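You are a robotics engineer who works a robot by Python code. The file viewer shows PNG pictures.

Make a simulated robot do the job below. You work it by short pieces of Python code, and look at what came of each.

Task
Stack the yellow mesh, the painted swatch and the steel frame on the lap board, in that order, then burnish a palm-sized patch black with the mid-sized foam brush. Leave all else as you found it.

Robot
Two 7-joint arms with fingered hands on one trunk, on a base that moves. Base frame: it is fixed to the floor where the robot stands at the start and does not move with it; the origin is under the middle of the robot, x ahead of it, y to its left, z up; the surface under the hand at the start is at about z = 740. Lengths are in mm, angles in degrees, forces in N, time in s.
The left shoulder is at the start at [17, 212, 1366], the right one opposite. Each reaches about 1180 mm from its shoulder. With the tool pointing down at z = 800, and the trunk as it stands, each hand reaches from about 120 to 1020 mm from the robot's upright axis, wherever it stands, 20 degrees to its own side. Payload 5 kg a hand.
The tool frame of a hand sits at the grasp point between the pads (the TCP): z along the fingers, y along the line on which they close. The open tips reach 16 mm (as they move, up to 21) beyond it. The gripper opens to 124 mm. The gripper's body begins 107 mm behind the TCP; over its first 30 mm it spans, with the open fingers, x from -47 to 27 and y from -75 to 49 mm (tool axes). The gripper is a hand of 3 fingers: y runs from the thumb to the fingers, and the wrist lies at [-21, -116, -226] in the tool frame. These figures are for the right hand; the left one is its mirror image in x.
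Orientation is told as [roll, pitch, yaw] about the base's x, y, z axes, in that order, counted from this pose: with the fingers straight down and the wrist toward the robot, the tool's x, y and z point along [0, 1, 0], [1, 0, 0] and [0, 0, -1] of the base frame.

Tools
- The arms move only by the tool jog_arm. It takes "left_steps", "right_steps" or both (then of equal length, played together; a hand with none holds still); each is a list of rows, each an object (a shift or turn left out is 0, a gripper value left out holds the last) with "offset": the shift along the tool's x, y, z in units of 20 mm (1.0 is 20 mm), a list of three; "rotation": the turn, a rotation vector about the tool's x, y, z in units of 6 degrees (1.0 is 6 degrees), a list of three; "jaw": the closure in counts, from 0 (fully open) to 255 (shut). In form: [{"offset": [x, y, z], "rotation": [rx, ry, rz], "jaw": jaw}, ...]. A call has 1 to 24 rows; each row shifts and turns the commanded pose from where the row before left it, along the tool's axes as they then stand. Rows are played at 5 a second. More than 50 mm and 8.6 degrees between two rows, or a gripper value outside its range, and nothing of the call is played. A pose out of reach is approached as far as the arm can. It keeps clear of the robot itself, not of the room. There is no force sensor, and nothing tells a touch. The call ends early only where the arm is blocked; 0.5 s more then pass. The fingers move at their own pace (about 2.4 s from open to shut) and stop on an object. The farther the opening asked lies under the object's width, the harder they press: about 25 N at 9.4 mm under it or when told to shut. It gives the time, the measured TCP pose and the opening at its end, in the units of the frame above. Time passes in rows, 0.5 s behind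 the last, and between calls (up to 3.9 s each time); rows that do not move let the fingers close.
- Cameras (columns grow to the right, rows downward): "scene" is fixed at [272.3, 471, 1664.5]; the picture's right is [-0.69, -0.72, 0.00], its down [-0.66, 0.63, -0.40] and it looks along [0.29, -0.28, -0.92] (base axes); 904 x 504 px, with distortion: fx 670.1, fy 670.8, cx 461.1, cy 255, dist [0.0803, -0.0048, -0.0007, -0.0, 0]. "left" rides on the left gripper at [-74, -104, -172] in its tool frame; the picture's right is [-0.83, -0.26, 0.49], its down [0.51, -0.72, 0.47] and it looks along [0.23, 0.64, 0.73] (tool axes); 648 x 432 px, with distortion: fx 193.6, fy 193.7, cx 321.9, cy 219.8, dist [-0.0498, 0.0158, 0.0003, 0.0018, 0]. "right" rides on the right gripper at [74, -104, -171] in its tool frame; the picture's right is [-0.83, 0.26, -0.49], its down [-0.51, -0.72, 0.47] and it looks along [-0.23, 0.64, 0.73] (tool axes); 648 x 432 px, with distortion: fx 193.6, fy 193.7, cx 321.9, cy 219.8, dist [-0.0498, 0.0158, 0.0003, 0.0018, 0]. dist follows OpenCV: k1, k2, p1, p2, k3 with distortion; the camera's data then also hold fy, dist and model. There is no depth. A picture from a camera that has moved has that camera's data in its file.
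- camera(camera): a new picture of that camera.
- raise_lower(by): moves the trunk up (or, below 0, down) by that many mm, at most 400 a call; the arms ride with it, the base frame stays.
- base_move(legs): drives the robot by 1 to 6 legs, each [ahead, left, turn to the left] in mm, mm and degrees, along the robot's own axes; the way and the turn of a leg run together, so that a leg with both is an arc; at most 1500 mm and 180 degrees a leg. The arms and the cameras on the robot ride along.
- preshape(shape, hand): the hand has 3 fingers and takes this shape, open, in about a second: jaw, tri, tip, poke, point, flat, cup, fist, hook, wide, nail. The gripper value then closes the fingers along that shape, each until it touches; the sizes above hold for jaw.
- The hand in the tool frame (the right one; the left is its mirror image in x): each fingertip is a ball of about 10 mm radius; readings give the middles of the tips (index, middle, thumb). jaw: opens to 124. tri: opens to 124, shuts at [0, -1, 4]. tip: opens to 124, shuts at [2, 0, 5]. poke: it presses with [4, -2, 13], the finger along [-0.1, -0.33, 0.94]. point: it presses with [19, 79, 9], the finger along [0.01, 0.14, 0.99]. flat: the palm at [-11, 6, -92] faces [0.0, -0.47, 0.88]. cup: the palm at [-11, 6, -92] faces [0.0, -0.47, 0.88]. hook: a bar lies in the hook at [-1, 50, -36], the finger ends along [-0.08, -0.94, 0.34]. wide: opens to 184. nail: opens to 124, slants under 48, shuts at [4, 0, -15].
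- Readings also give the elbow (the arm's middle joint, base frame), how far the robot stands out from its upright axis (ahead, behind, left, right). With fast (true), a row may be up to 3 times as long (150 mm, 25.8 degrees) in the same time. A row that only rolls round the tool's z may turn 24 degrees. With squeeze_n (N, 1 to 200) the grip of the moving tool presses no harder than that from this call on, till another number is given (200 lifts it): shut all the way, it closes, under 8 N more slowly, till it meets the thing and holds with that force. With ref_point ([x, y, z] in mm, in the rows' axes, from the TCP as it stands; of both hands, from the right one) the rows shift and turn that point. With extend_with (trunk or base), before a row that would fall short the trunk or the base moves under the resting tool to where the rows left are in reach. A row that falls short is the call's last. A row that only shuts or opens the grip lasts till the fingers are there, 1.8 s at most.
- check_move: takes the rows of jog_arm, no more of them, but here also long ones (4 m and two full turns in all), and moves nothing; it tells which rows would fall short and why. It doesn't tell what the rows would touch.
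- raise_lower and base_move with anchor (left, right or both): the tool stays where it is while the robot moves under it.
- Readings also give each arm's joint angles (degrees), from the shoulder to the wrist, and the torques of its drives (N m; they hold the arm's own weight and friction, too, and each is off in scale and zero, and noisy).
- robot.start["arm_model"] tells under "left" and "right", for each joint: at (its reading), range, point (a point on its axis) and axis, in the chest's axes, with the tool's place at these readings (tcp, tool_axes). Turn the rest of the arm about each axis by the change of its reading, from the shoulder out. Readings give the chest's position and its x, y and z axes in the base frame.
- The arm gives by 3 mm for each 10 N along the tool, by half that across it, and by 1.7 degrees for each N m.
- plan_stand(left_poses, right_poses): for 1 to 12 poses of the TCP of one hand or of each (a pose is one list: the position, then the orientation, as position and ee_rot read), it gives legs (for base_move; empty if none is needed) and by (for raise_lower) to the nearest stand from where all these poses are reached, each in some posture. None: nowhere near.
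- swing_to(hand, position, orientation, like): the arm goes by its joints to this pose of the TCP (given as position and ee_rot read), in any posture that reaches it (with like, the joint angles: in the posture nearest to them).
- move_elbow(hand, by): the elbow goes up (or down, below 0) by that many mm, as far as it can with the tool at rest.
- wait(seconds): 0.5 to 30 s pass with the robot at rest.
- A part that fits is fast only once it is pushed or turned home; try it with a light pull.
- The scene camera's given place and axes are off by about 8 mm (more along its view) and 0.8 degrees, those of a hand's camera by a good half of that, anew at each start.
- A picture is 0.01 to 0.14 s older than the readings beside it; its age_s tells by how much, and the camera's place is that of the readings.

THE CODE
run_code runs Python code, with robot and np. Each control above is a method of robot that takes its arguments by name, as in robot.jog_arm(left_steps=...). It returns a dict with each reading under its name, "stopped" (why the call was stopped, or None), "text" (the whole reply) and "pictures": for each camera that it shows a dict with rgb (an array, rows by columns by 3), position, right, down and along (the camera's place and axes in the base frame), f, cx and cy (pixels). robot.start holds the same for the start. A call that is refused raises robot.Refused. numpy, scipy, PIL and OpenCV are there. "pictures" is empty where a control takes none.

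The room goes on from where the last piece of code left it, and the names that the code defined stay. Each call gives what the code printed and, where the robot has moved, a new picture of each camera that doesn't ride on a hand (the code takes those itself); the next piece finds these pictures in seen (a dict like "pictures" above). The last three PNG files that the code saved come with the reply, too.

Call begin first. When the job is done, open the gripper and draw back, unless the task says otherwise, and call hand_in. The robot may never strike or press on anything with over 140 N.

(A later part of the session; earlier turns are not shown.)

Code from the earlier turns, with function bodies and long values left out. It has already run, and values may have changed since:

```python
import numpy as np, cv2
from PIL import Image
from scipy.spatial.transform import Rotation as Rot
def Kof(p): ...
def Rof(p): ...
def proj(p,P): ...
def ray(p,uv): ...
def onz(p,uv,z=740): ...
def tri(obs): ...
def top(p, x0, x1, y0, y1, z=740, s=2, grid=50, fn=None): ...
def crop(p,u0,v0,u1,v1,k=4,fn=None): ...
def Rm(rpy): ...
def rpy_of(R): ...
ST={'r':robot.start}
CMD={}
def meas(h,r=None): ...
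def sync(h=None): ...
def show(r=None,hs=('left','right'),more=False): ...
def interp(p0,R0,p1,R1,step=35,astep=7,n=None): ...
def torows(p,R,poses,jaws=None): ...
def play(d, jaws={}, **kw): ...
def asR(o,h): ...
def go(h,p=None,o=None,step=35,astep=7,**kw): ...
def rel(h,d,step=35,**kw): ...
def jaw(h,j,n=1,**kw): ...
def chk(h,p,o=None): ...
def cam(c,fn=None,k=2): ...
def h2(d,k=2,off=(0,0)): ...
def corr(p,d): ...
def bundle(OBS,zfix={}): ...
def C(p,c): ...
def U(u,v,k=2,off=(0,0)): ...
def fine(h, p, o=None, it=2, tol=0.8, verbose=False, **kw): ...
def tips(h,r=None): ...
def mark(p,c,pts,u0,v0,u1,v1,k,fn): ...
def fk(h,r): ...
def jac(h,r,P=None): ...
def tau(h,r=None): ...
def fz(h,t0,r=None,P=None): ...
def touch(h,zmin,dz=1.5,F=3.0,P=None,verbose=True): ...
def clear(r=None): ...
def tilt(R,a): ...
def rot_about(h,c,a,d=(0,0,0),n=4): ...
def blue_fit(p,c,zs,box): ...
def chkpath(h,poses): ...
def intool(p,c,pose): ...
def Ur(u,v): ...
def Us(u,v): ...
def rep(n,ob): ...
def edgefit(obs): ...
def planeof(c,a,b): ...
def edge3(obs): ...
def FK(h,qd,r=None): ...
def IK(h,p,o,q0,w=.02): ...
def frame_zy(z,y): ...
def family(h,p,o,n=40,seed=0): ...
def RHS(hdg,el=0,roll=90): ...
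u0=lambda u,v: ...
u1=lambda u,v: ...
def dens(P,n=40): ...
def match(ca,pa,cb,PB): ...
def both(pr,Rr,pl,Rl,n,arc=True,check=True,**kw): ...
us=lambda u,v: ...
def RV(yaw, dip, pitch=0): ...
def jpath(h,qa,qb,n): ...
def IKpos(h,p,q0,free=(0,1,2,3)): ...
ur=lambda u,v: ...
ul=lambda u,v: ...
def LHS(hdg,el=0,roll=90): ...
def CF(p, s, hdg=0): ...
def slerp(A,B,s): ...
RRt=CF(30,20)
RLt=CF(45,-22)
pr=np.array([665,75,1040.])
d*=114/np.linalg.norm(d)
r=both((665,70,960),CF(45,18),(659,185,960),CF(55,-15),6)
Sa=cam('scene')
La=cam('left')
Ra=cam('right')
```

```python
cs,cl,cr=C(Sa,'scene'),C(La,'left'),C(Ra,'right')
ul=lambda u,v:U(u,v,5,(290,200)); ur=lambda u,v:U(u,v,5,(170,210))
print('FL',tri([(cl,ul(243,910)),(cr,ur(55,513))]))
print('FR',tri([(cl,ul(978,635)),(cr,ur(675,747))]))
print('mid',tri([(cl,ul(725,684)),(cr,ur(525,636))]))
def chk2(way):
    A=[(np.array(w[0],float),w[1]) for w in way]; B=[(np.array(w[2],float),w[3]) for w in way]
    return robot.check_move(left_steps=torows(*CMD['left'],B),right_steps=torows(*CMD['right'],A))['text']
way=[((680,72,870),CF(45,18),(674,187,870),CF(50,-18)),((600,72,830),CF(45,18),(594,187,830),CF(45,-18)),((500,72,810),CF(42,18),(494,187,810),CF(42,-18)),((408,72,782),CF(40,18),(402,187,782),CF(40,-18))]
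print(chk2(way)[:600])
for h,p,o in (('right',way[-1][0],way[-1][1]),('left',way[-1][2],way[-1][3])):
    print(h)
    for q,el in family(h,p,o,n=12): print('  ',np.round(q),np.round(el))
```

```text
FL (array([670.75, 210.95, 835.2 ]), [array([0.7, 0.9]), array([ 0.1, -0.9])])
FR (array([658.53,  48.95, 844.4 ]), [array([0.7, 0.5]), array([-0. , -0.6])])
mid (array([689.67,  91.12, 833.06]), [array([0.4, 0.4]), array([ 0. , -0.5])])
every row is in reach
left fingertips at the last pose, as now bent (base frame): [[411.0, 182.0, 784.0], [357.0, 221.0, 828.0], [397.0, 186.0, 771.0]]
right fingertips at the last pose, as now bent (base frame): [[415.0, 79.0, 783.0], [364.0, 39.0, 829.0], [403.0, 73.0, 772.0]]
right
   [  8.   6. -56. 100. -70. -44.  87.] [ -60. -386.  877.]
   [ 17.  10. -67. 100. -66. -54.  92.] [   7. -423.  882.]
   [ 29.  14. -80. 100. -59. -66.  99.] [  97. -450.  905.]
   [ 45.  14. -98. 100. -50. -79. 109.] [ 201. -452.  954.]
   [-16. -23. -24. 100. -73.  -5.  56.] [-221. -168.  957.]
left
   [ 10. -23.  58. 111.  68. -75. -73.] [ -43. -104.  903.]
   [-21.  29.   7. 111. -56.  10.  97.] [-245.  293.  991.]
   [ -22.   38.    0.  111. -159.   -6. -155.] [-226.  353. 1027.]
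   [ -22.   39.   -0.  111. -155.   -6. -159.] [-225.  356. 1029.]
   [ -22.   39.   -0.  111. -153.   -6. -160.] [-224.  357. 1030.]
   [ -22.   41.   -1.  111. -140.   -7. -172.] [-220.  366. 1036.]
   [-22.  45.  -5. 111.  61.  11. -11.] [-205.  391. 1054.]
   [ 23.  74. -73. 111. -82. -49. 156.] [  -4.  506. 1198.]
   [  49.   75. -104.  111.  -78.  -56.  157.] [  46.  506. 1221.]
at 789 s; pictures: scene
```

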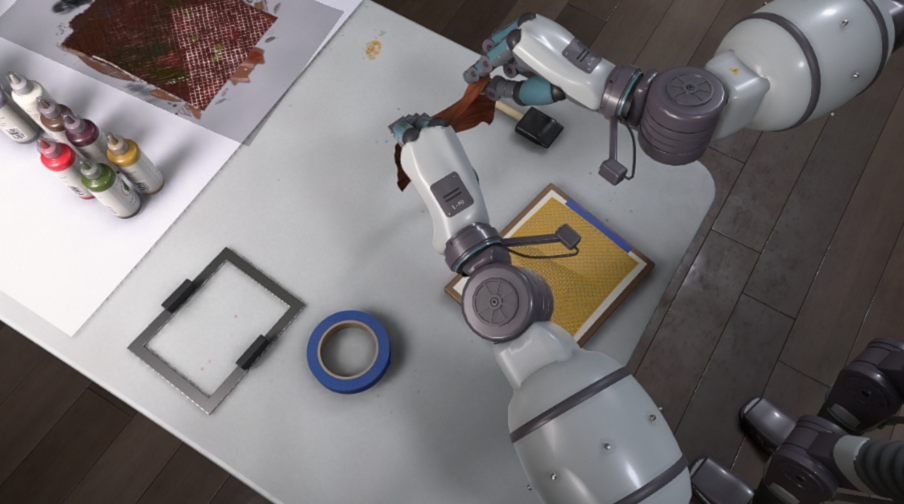

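```python
rel('right',[0,18,0],step=6)
qa=np.array(ST['r']['left_joint angles']); qb=qa.copy(); qb[4]-=150; qb[6]+=150; qb[5]=-4
JP=jpath('left',qa,qb,4)
pb,Rb,_=FK('left',qb)
if max(np.linalg.norm(j[1]-meas('right')[0]) for j in JP)<114:
    ST['r']=robot.swing_to(hand='left',position=[float(v) for v in pb],orientation=[float(v) for v in rpy_of(Rb)],like=[float(v) for v in qb]); sync('left')
    show(more=True)
    r=both((715,73,895),CF(35,18),(708,187,895),CF(35,-18),10); show(more=True); clear()
    La=cam('left','l.png'); Ra=cam('right','r.png')
```

```text
[ 12.  39.  -8. 103. 120.   1. -72.] [659. 178. 966.] z [ 0.8  -0.28 -0.53] x [ 0.24  0.96 -0.15] [-13. 353. 982.]
[ 12.  39.  -8. 103.  82.  -1. -35.] [657. 173. 963.] z [ 0.79 -0.3  -0.54] x [ 0.26  0.95 -0.14] [-13. 353. 982.]
[ 12.  39.  -8. 103.  44.  -2.   2.] [657. 174. 955.] z [ 0.77 -0.29 -0.57] x [ 0.25  0.96 -0.14] [-13. 353. 982.]
[ 12.  39.  -8. 103.   7.  -4.  40.] [660. 184. 951.] z [ 0.77 -0.26 -0.58] x [ 0.21  0.97 -0.15] [-13. 353. 982.]
left [660.8, 184.3, 950.6] [-14.0, -53.1, -1.3] w 0.0 tip err [0. 0. 0.]
   q [11.6, 38.9, -8.1, 102.7, 9.3, -3.8, 37.5] tau [16.03, 20.72, 10.14, 12.57, 0.05, 1.48, 0.06] elb [-16.2, 351.8, 979.5] tips [[-2.8, 10.2, 5.7], [13.1, -3.8, -71.2], [1.1, -9.4, 5.7]]
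right [665.6, 89.1, 959.8] [18.2, -45.0, -0.3] w 0.3 tip err [ 0.6  1.1 -0.2]
   q [58.7, 10.7, -79.1, 91.8, -34.4, -62.4, 97.3] tau [44.67, -12.1, 13.31, 10.91, -2.45, -0.16, -0.24] elb [302.8, -423.3, 1033.1] tips [[3.5, 5.7, 5.5], [-12.8, -3.0, -70.8], [-2.0, -10.2, 3.8]]
left [707.6, 186.6, 896.2] [-18.1, -35.3, 0.4] w 0.0 tip err [-0.4 -0.4  1.2]
   q [27.5, 48.9, -27.7, 93.5, 23.9, -13.5, 42.7] tau [22.0, 23.24, 12.88, 9.81, -0.2, 1.48, 0.07] elb [71.8, 403.9, 1050.8] tips [[-2.8, 10.2, 5.7], [13.1, -3.8, -71.2], [1.1, -9.4, 5.7]]
right [714.1, 72.7, 894.5] [18.1, -35.0, -0.5] w 0.3 tip err [-0.9 -0.3 -0.5]
   q [59.9, 9.7, -77.6, 81.8, -23.9, -54.5, 97.2] tau [46.34, -11.38, 11.64, 10.83, -2.09, -0.14, -0.33] elb [312.4, -414.9, 1042.4] tips [[3.5, 5.7, 5.5], [-12.8, -3.0, -70.8], [-2.0, -10.2, 3.8]]
left elbow [  71.8  403.9 1050.8]  right elbow [ 312.4 -414.9 1042.4]
at 803 s; pictures: scene, l.png, r.png
```

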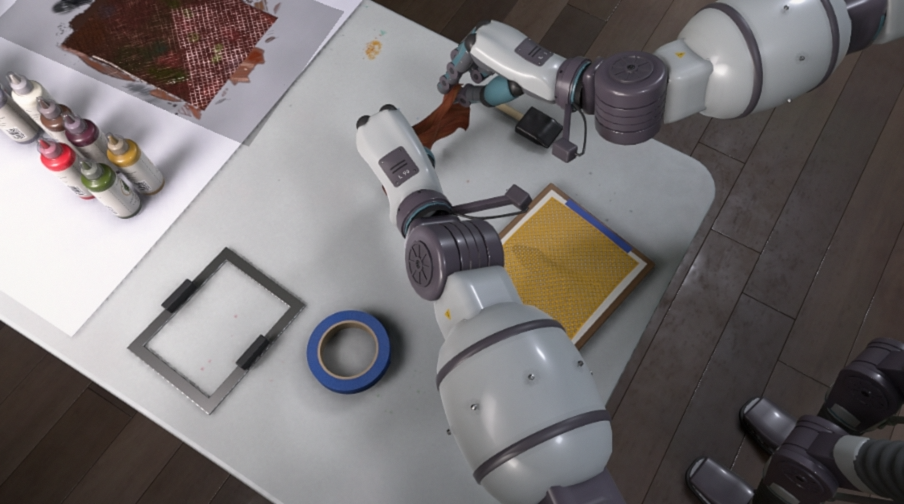

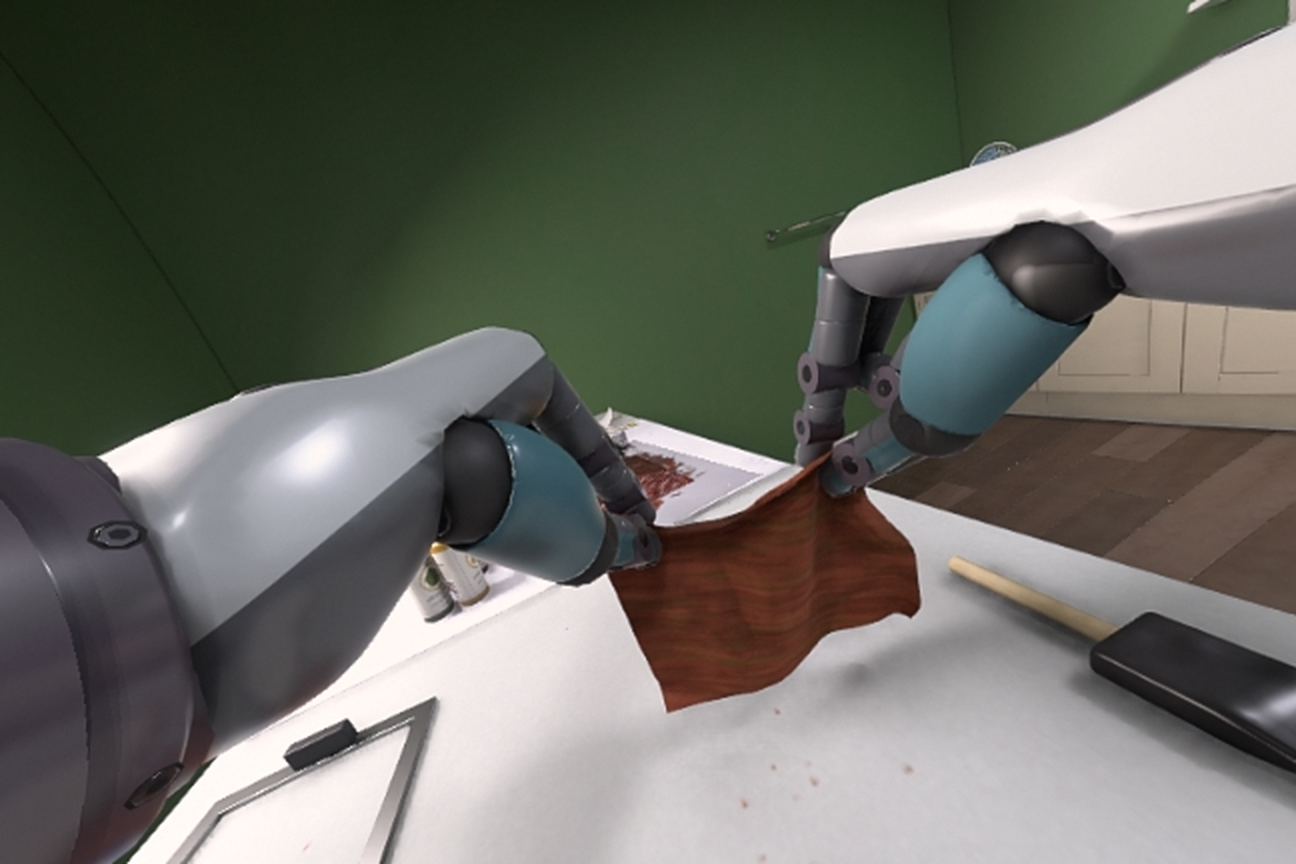

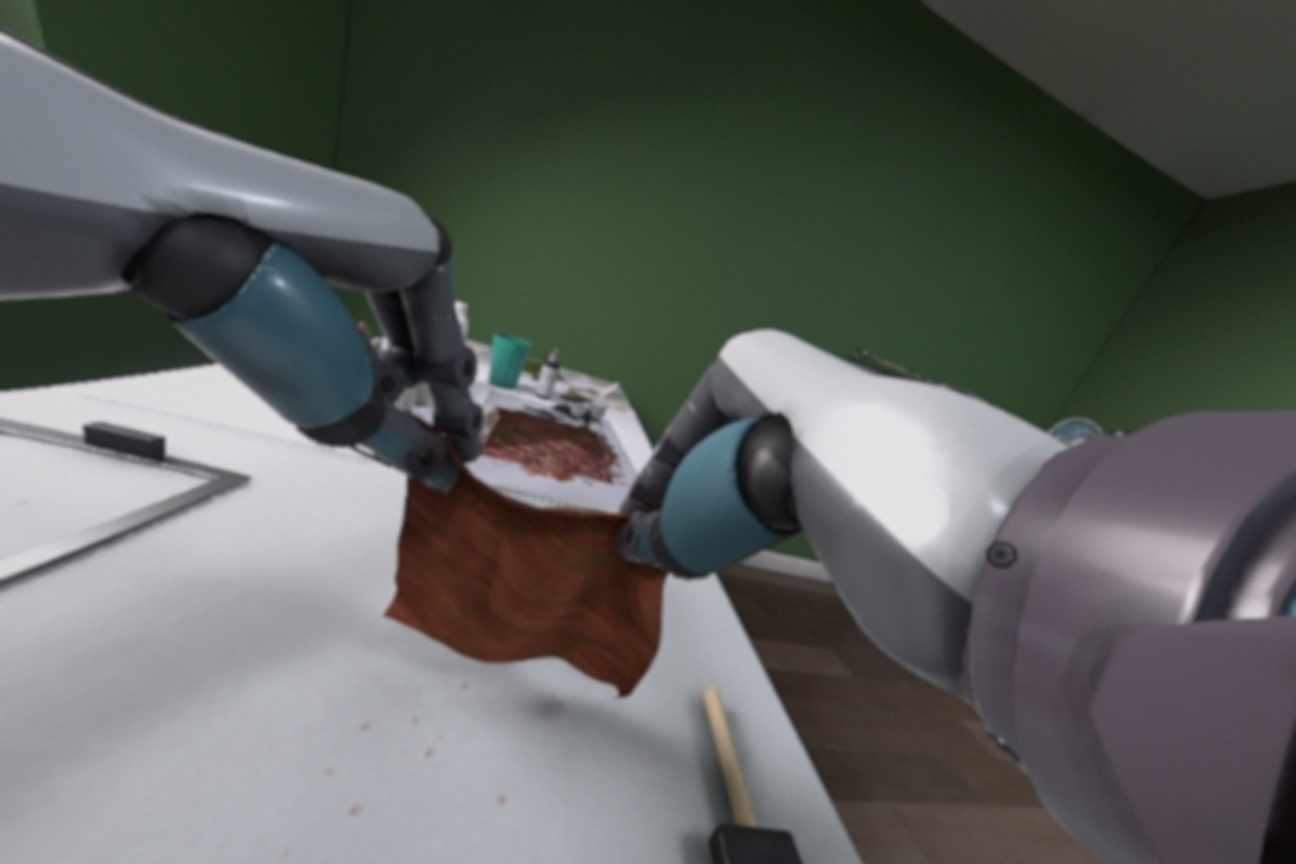

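```python
def drape(x,z,n,p=35,w=118,yc=129.,hd=3.5):
    a=np.radians(hd); v=np.array([-np.sin(a),np.cos(a),0]); c=np.array([x,yc,z])
    return both(c-v*w/2,CF(p,18,0),c+v*w/2,CF(p,-18,0),n)
def pair(fn='l.png',bl=(280,200,500,400),br=(150,200,370,400),k=3):
    global La,Ra
    La=cam('left'); Ra=cam('right')
    Image.fromarray(np.hstack([np.array(crop(La,*bl,k)),np.array(crop(Ra,*br,k))])).save(fn)
drape(725,872,6); drape(700,862,6); drape(670,852,6); pair('l.png'); drape(620,832,10); pair('r.png'); clear(); show(more=True)
```

```text
left elbow [ -22.7  391.4 1018.8]  right elbow [ 259.8 -432.4  995.2] 
left [612.8, 187.7, 832.7] [-18.1, -35.3, 0.4] w 0.0 tip err [-3.6 -0.2  0.7]
   q [10.3, 46.0, -16.9, 99.3, 18.0, -9.6, 41.3] tau [15.03, 23.38, 10.55, 10.66, 0.01, 1.53, 0.1] elb [-22.7, 391.4, 1018.8] tips [[-2.8, 10.2, 5.7], [13.1, -3.8, -71.2], [1.1, -9.4, 5.7]]
right [622.9, 71.3, 832.8] [18.2, -35.1, -0.6] w 0.3 tip err [-0.7  1.2  0.8]
   q [51.8, 11.7, -80.2, 88.0, -32.9, -59.1, 100.7] tau [40.74, -13.12, 11.13, 10.28, -2.07, -0.05, -0.48] elb [259.8, -432.4, 995.2] tips [[3.5, 5.7, 5.5], [-12.8, -3.0, -70.8], [-2.0, -10.2, 3.8]]
at 817 s; pictures: scene, l.png, r.png
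```

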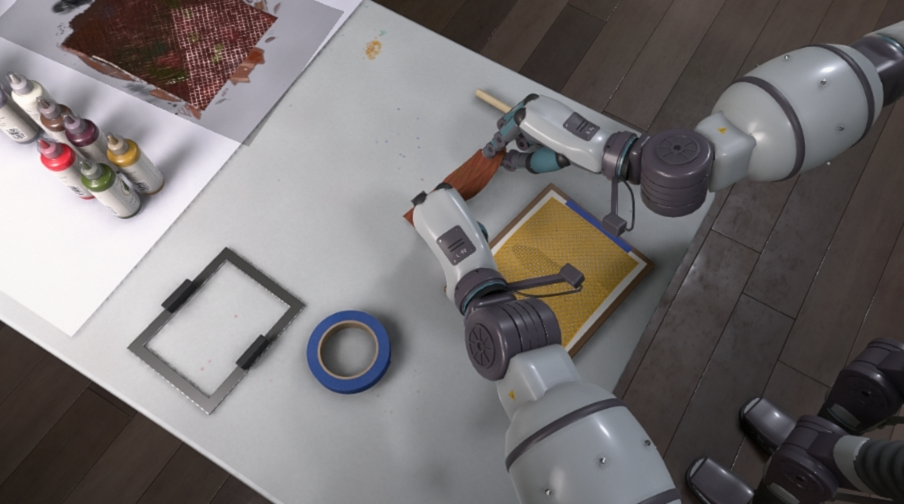

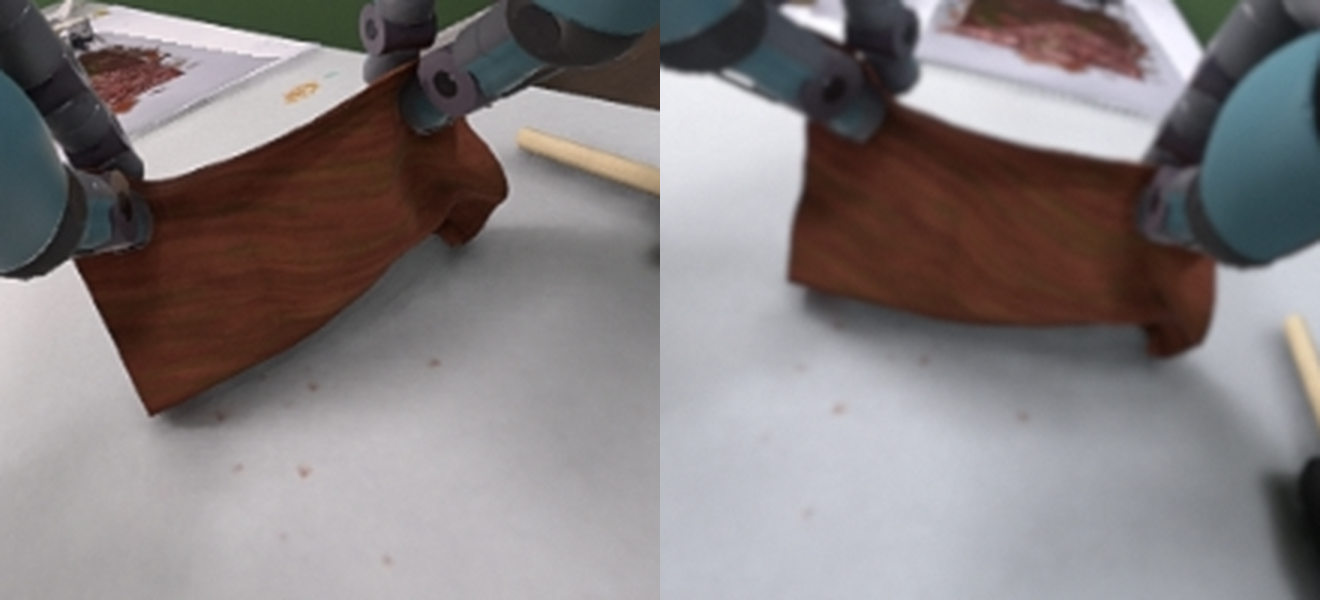

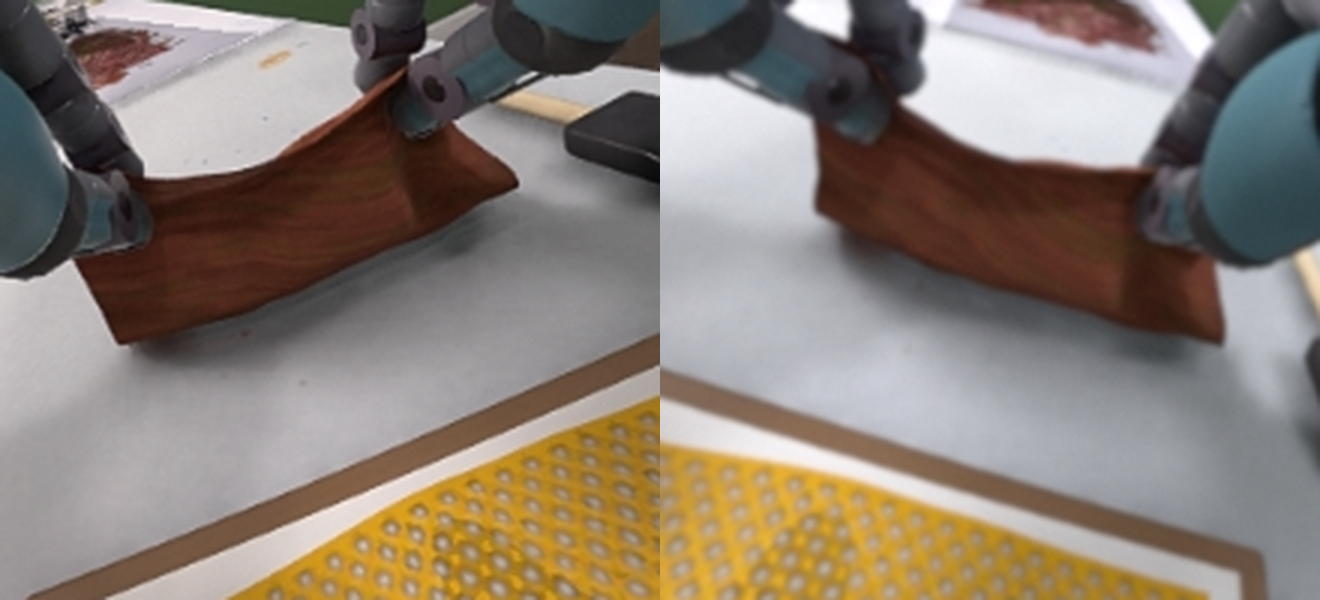

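```python
drape(560,842,10,yc=125); clear(); drape(520,842,8,yc=123); pair('l.png'); clear(); drape(480,835,8,yc=121); pair('r.png'); clear(); show(more=True); Sa=cam('scene','s.png')
```

```text
left elbow [ -77.2  397.1 1020.7]  right elbow [ 240.  -450.4  984.2] 
left elbow [-116.4  396.8 1025.3]  right elbow [ 226.4 -459.8  971.9] 
left elbow [-153.5  389.  1030.9]  right elbow [ 211.2 -463.1  962. ] 
left [474.4, 178.7, 835.5] [-18.2, -35.3, 0.4] w 0.0 tip err [-2.  -1.2  0.5]
   q [-12.5, 44.2, -2.8, 114.2, 8.8, -8.6, 45.6] tau [3.91, 20.83, 9.57, 11.6, -0.02, 1.63, 0.12] elb [-153.5, 389.0, 1030.9] tips [[-2.8, 10.2, 5.7], [13.1, -3.8, -71.2], [1.1, -9.4, 5.7]]
right [482.8, 63.0, 837.2] [18.2, -35.1, -0.6] w 0.3 tip err [-0.8  0.9  2.2]
   q [44.7, 15.7, -84.9, 103.8, -39.1, -71.3, 98.8] tau [31.98, -12.3, 10.48, 11.62, -2.43, -0.07, -0.25] elb [211.2, -463.1, 962.0] tips [[3.5, 5.7, 5.5], [-12.8, -3.0, -70.8], [-2.0, -10.2, 3.8]]
at 830 s; pictures: scene, l.png, r.png, s.png
```

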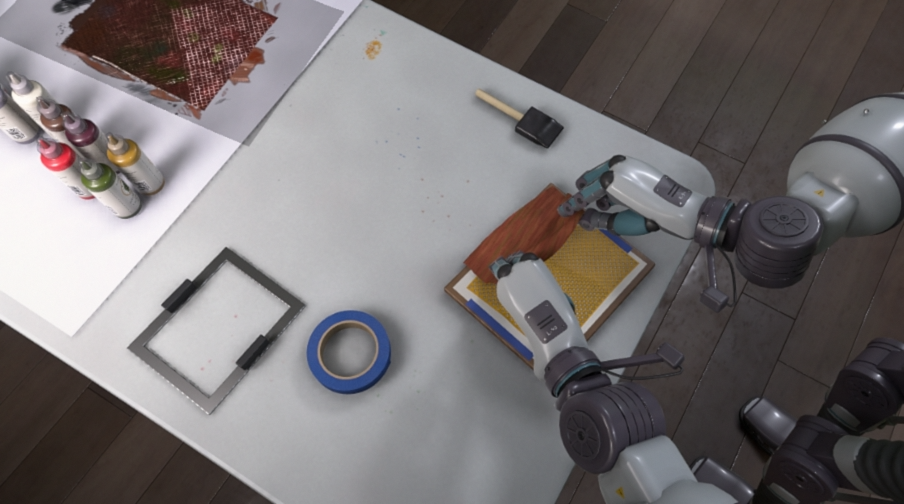

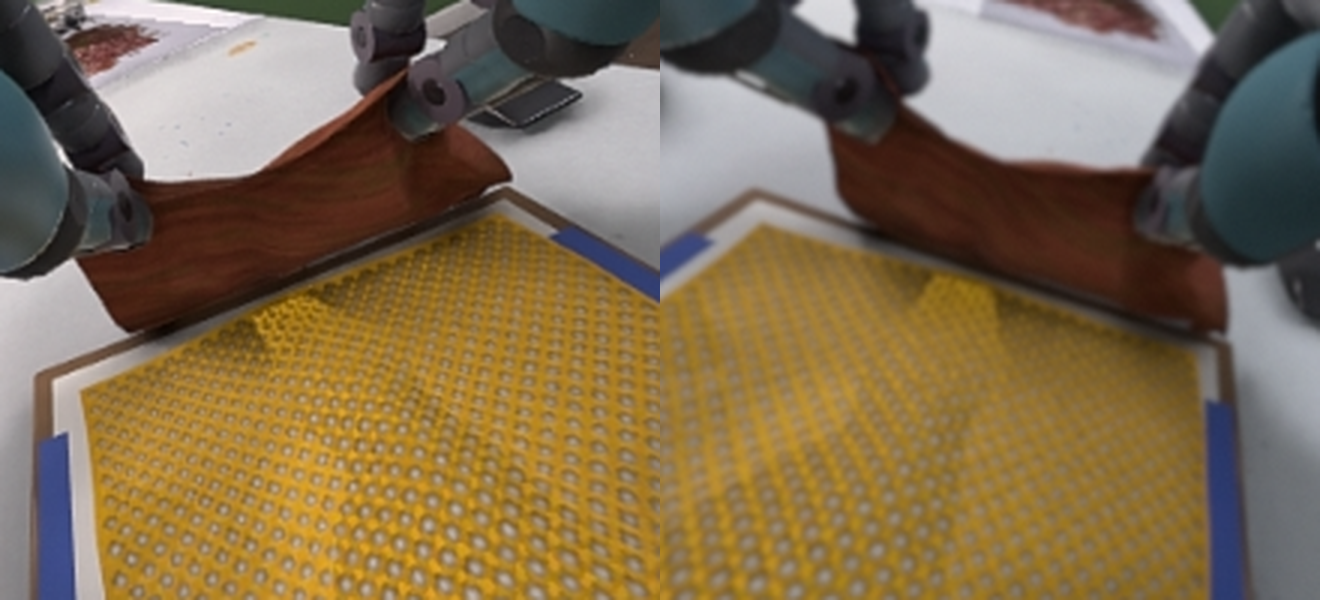

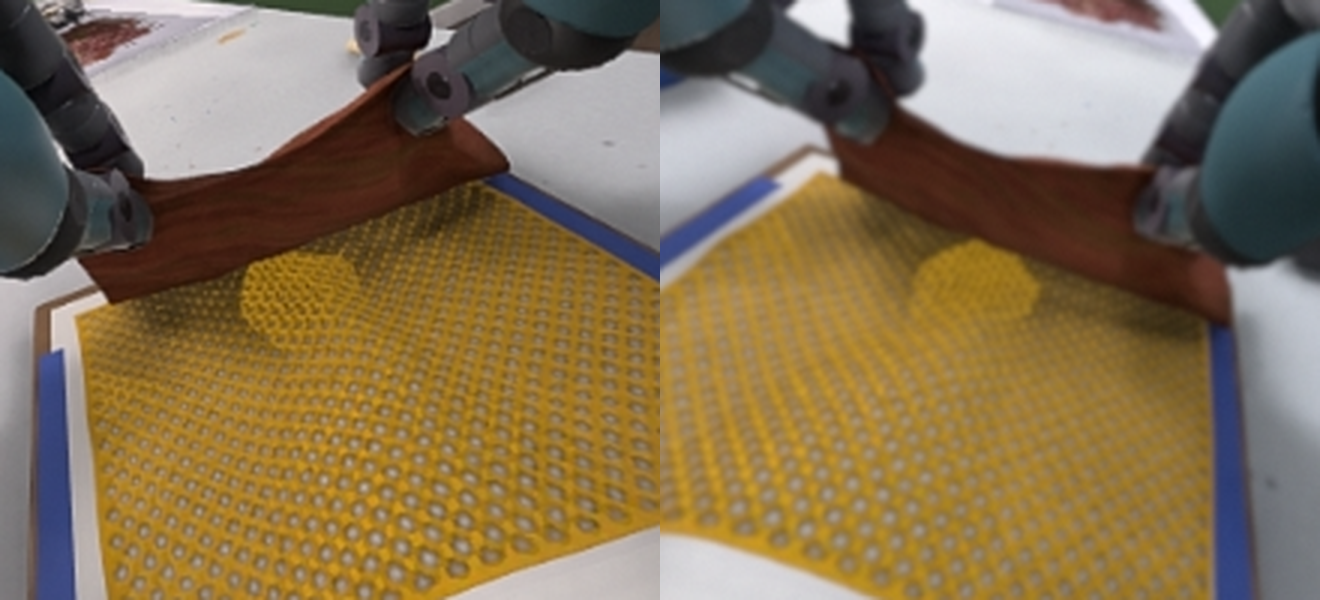

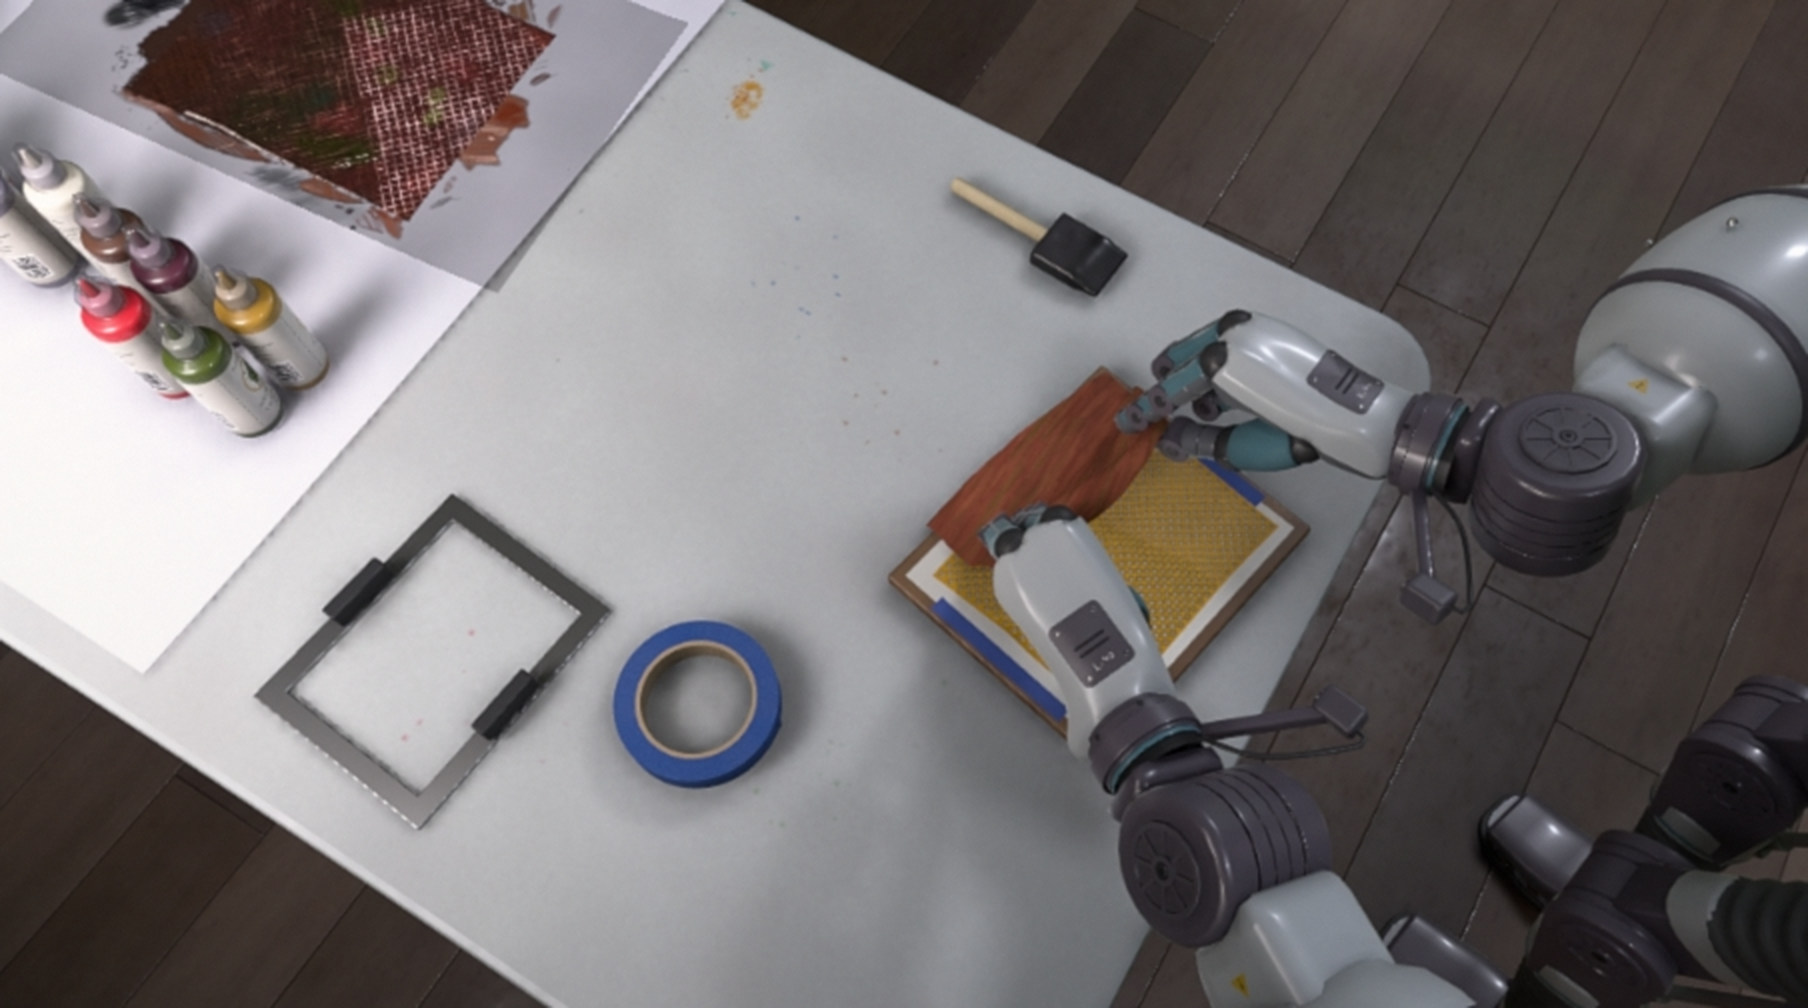

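```python
top(C(Sa,'scene'),330,620,-30,270,z=757,s=3,grid=20,fn='s.png');
```

```text
at 830 s; pictures: s.png
```

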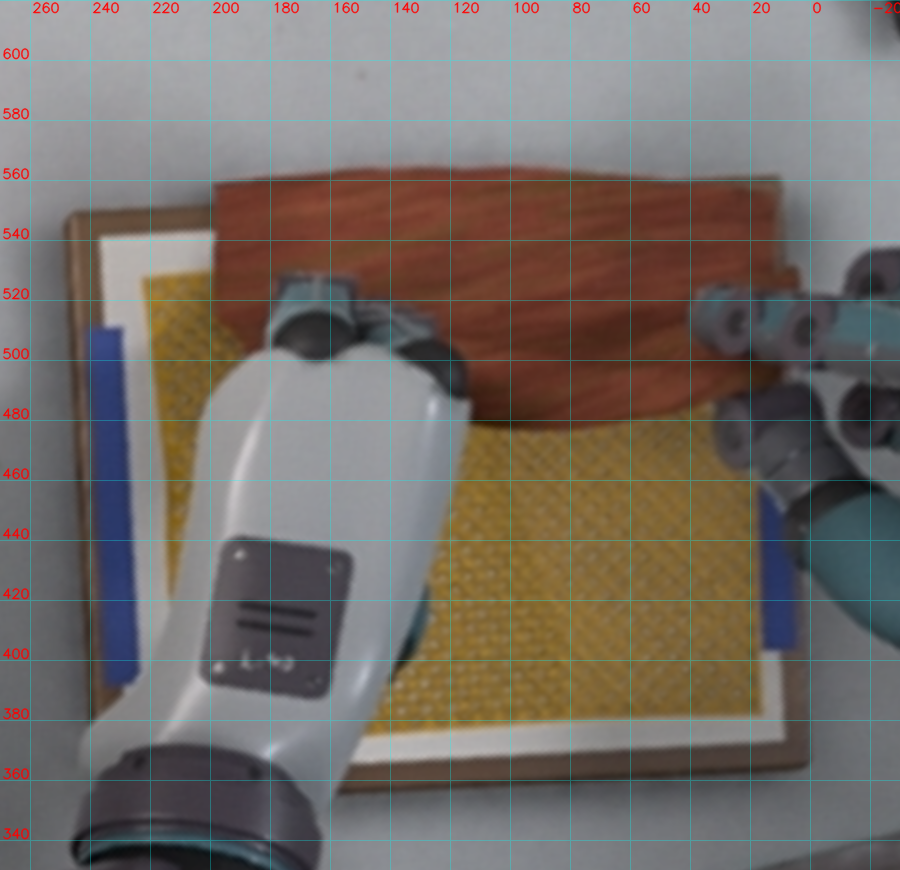

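```python
drape(470,848,8,yc=143); 
Sa=cam('scene'); top(C(Sa,'scene'),330,620,-30,270,z=757,s=3,grid=20,fn='s.png'); clear(); show()
```

```text
left elbow [-167.   403.2 1050.8]  right elbow [ 209.5 -442.   957.3] 
left [463.5, 201.2, 847.9] [-18.1, -35.3, 0.4] w 0.0 tip err [-2.9 -0.7 -0.1]
right [474.0, 85.9, 847.6] [18.2, -35.1, -0.6] w 0.3 tip err [ 0.4  1.8 -0.4]
at 837 s; pictures: scene, s.png
```

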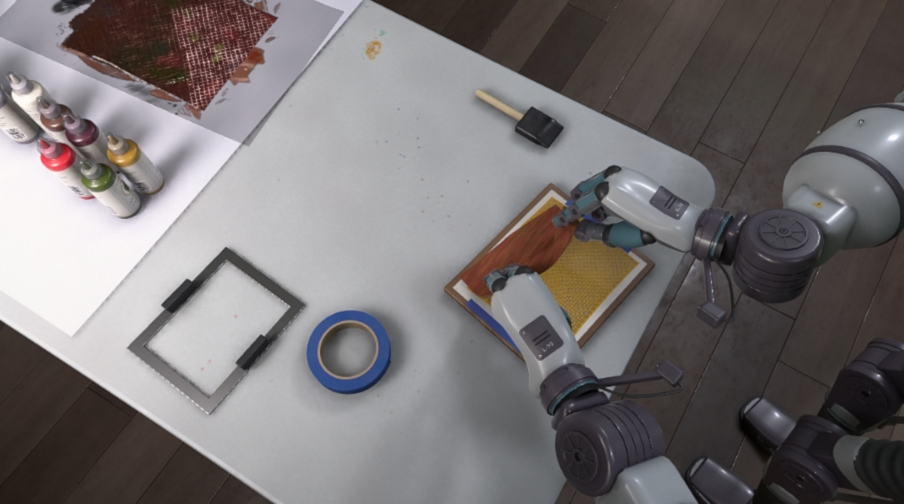

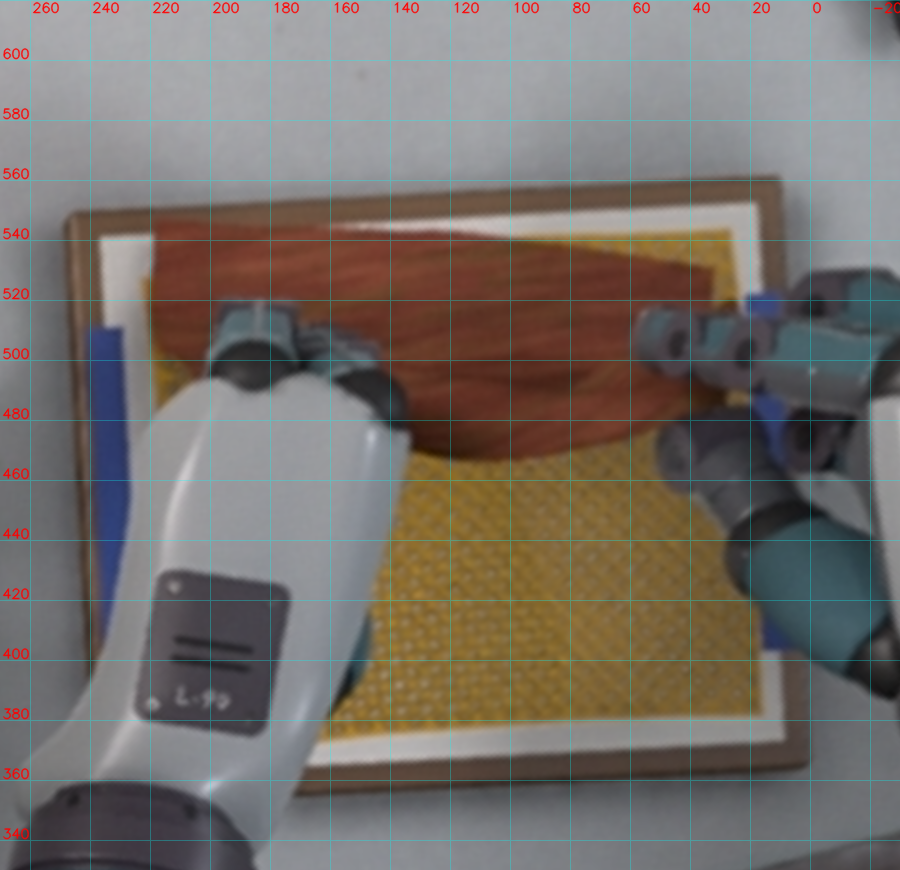

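```python
drape(450,822,6,p=37,yc=137); drape(425,800,6,p=40,yc=133); clear(); drape(408,788,5,p=43,yc=131)
Sa=cam('scene'); top(C(Sa,'scene'),330,620,-30,270,z=757,s=3,grid=20,fn='s.png'); clear(); show(more=True); pair('l.png',bl=(240,180,520,420),br=(130,180,410,420),k=2)
```

```text
left elbow [-216.9  351.3 1021.5]  right elbow [ 176.5 -452.1  941.9] 
left elbow [-237.6  333.4 1015. ]  right elbow [ 165.1 -452.3  934.4] 
left [402.2, 189.5, 788.2] [-18.1, -42.9, 0.4] w 0.0 tip err [-2.2 -0.4  0.2]
   q [-22.2, 35.1, 2.4, 110.0, 4.0, 8.9, 39.6] tau [-3.41, 17.63, 7.03, 12.47, 0.26, 1.51, 0.21] elb [-237.6, 333.4, 1015.0] tips [[-2.8, 10.2, 5.7], [13.1, -3.8, -71.2], [1.1, -9.4, 5.7]]
right [411.5, 72.7, 788.9] [18.3, -43.1, -0.5] w 0.3 tip err [-0.1  0.6  0.9]
   q [38.7, 14.3, -91.7, 99.2, -56.7, -74.4, 106.7] tau [25.17, -12.18, 7.85, 13.51, -2.53, -0.35, -0.26] elb [165.1, -452.3, 934.4] tips [[3.5, 5.7, 5.5], [-12.8, -3.0, -70.8], [-2.0, -10.2, 3.8]]
at 847 s; pictures: scene, s.png, l.png
```

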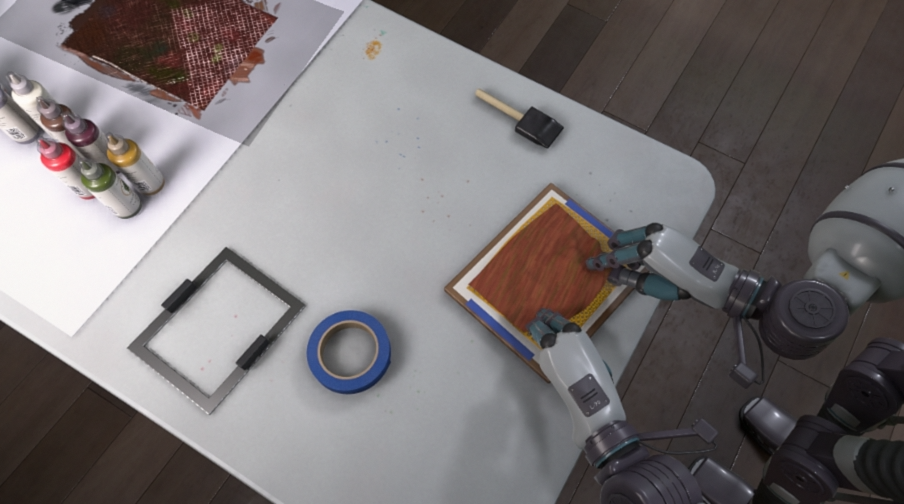

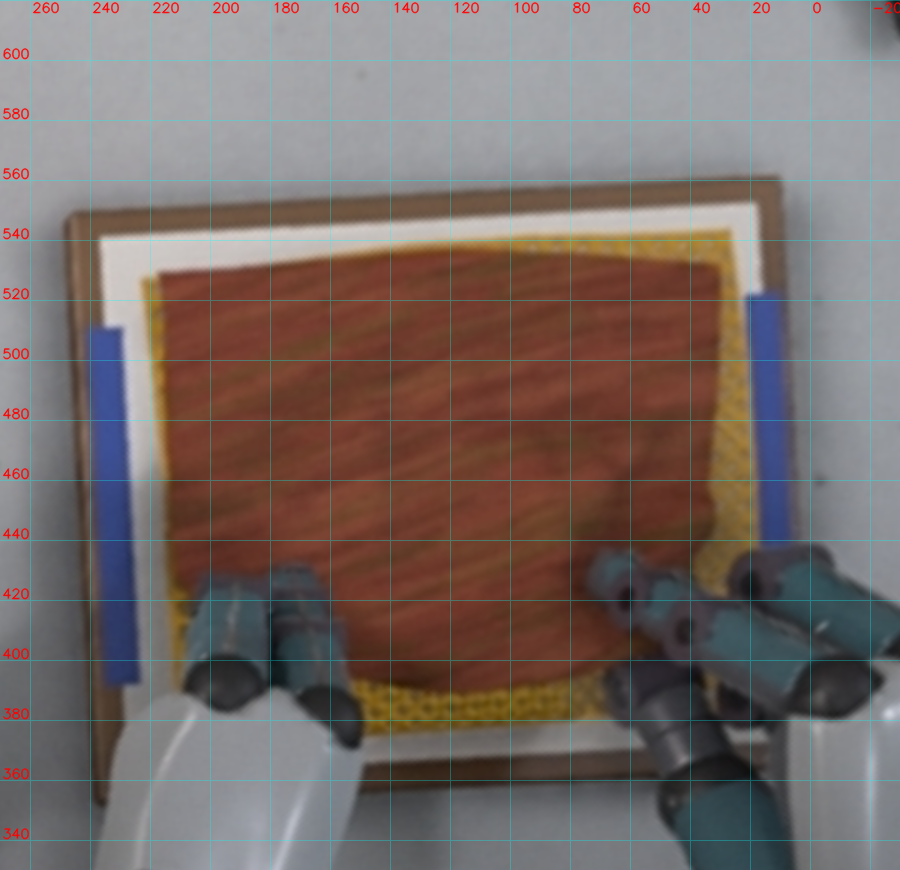

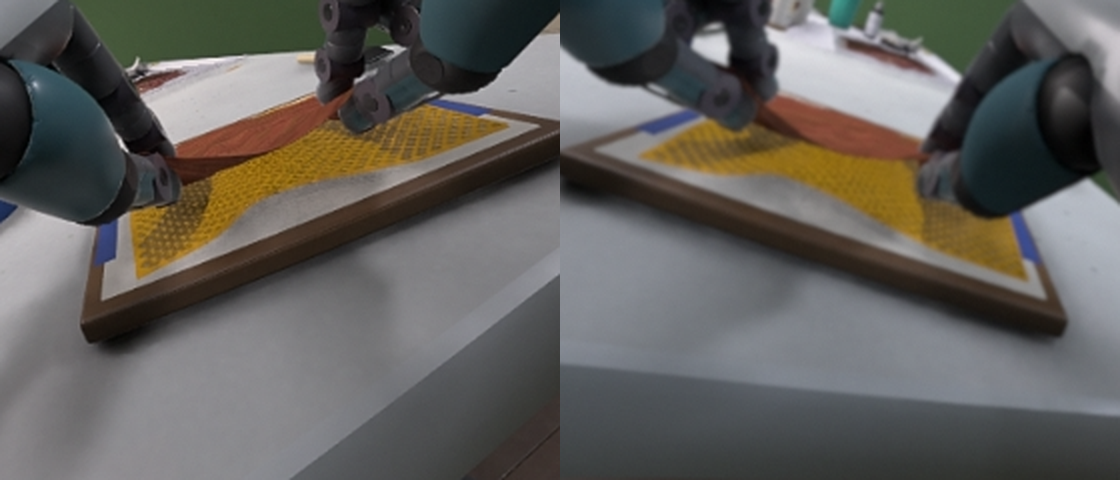

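```python
both((408,68,785),CF(45,18),(397,188,785),CF(45,-18),5,arc=False); show()
play({'left':[CMD['left']]*3,'right':[CMD['right']]*3},{'left':[225]*3,'right':[225]*3}); show(more=True)
pair('l.png',bl=(240,180,520,420),br=(130,180,410,420),k=2)
both(CMD['right'][0]+[-42,-8,6],CMD['right'][1],CMD['left'][0]+[-42,8,6],CMD['left'][1],8,arc=False); clear()
pair('r.png',bl=(240,160,520,400),br=(130,160,410,400),k=2)
Sa=cam('scene'); top(C(Sa,'scene'),330,620,-30,270,z=757,s=3,grid=20,fn='s.png');
```

```text
left [395.9, 188.5, 787.1] [-18.0, -45.1, 0.3] w 0.0 tip err [-1.1  0.5  2.1]
right [408.7, 68.2, 785.4] [18.4, -45.1, -0.6] w 0.3 tip err [0.7 0.2 0.4]
left [396.1, 188.5, 786.8] [-18.0, -45.1, 0.2] w 17.0 tip err [-0.9  0.5  1.8]
   q [-22.7, 33.4, 2.9, 109.2, 3.3, 12.0, 38.4] tau [-4.85, 16.57, 7.06, 12.64, 0.2, 1.63, 0.12] elb [-242.4, 323.1, 1009.7] tips [[-1.8, 16.5, 5.2], [13.0, -4.0, -57.4], [0.1, -18.6, 4.1]]
right [408.8, 68.2, 785.2] [18.4, -45.1, -0.6] w 16.1 tip err [0.8 0.2 0.2]
   q [38.2, 14.7, -92.5, 98.5, -59.8, -74.7, 108.1] tau [24.98, -13.12, 7.43, 12.1, -2.55, -0.48, -0.33] elb [156.6, -452.1, 934.1] tips [[1.8, 17.1, 5.6], [-12.9, -4.4, -56.1], [0.4, -18.3, 3.6]]
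left elbow [-281.6  319.9 1032.9]  right elbow [ 140.5 -465.7  927.4]
at 856 s; pictures: scene, l.png, r.png, s.png
```

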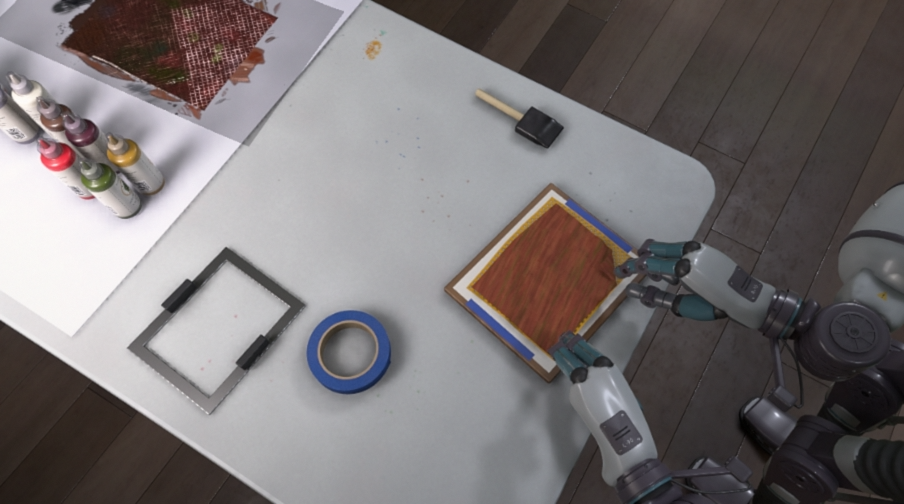

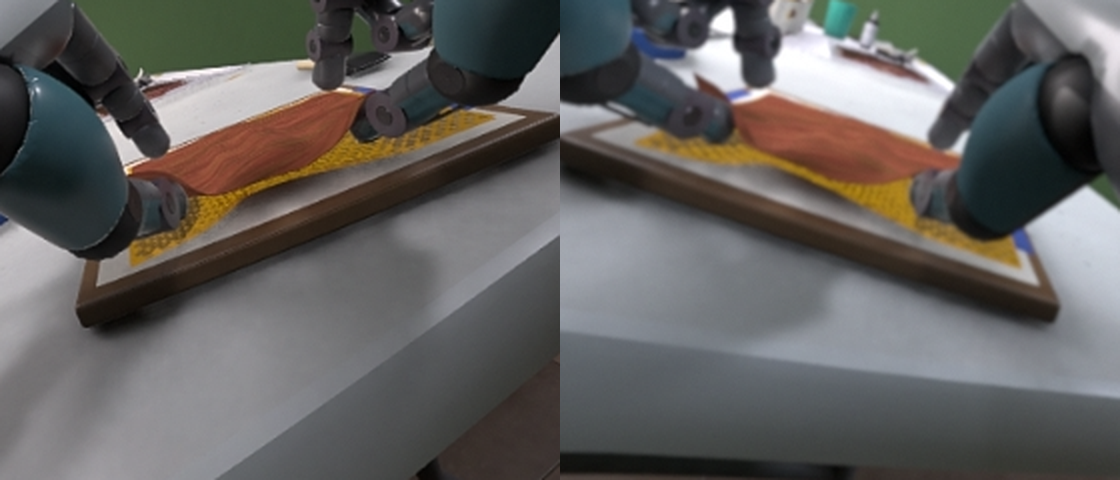

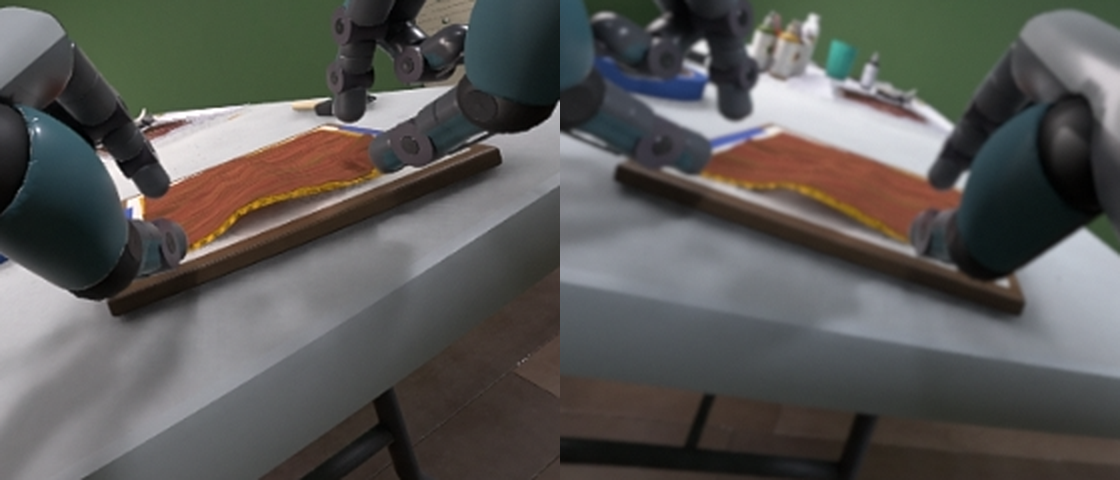

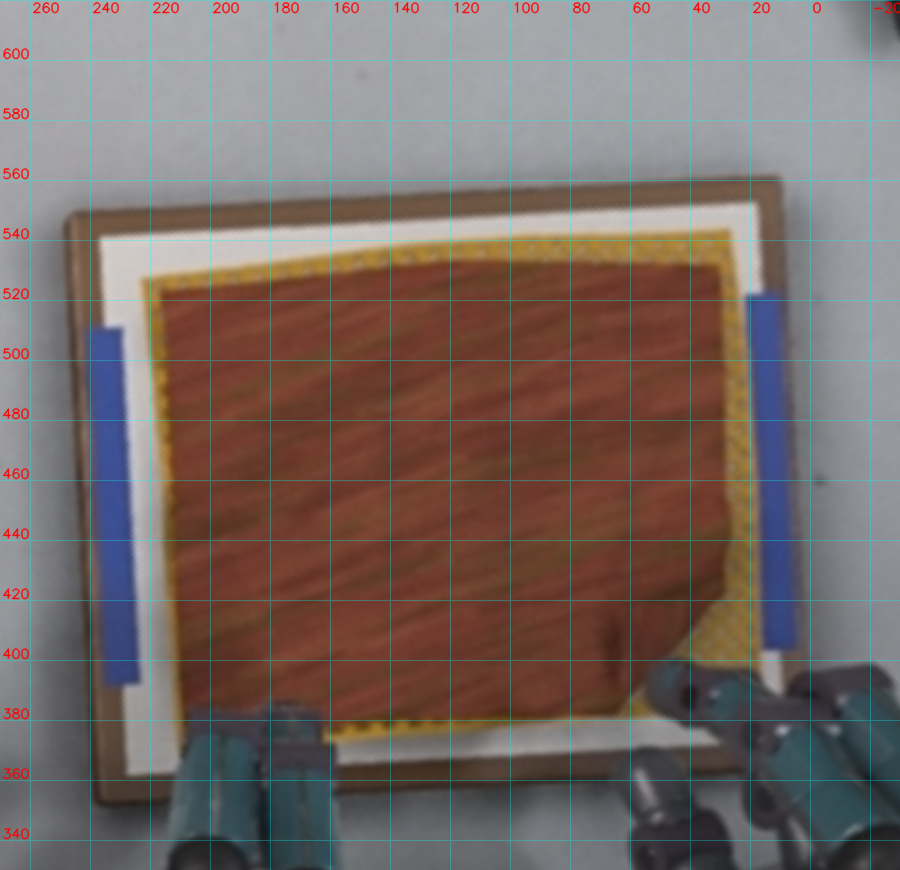

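```python
both(CMD['right'][0]+[0,-10,60],CMD['right'][1],CMD['left'][0]+[0,10,60],CMD['left'][1],4,arc=False)
r=both((450,-70,860),Rm([0,-10,20]),(520,250,900),Rm([0,-5,-10]),14,arc=False); clear(); show(more=True)
Sa=cam('scene'); La=cam('left','l.png'); Ra=cam('right','r.png'); top(C(Sa,'scene'),330,620,-30,270,z=757,s=3,grid=20,fn='s.png');
```

```text
left elbow [   2.2  500.7 1185.9]  **NEAR SHELF** right elbow [ 252.9 -578.9 1043.7] 
left [519.1, 251.2, 900.1] [-0.1, -5.4, -10.1] w 17.0 tip err [-0.9  1.2  0.1]
   q [16.7, 70.1, -23.2, 115.4, 43.0, -44.7, 31.9] tau [15.04, 29.23, 14.19, 6.64, -0.48, 1.18, 0.1] elb [2.2, 500.7, 1185.9] tips [[-1.8, 16.5, 5.2], [13.0, -4.0, -57.4], [-0.9, -18.2, 4.0]]
right [449.3, -67.7, 858.6] [0.1, -10.5, 19.6] w 16.1 tip err [-0.7  2.3 -1.4]
   q [55.6, 30.3, -82.7, 120.8, 2.9, -76.0, 69.9] tau [34.41, -1.93, 12.8, 10.63, -1.87, 0.24, -0.3] elb [252.9, -578.9, 1043.7] tips [[1.8, 17.1, 5.6], [-12.9, -4.4, -56.1], [0.2, -18.0, 3.7]]
at 861 s; pictures: scene, l.png, r.png, s.png
```

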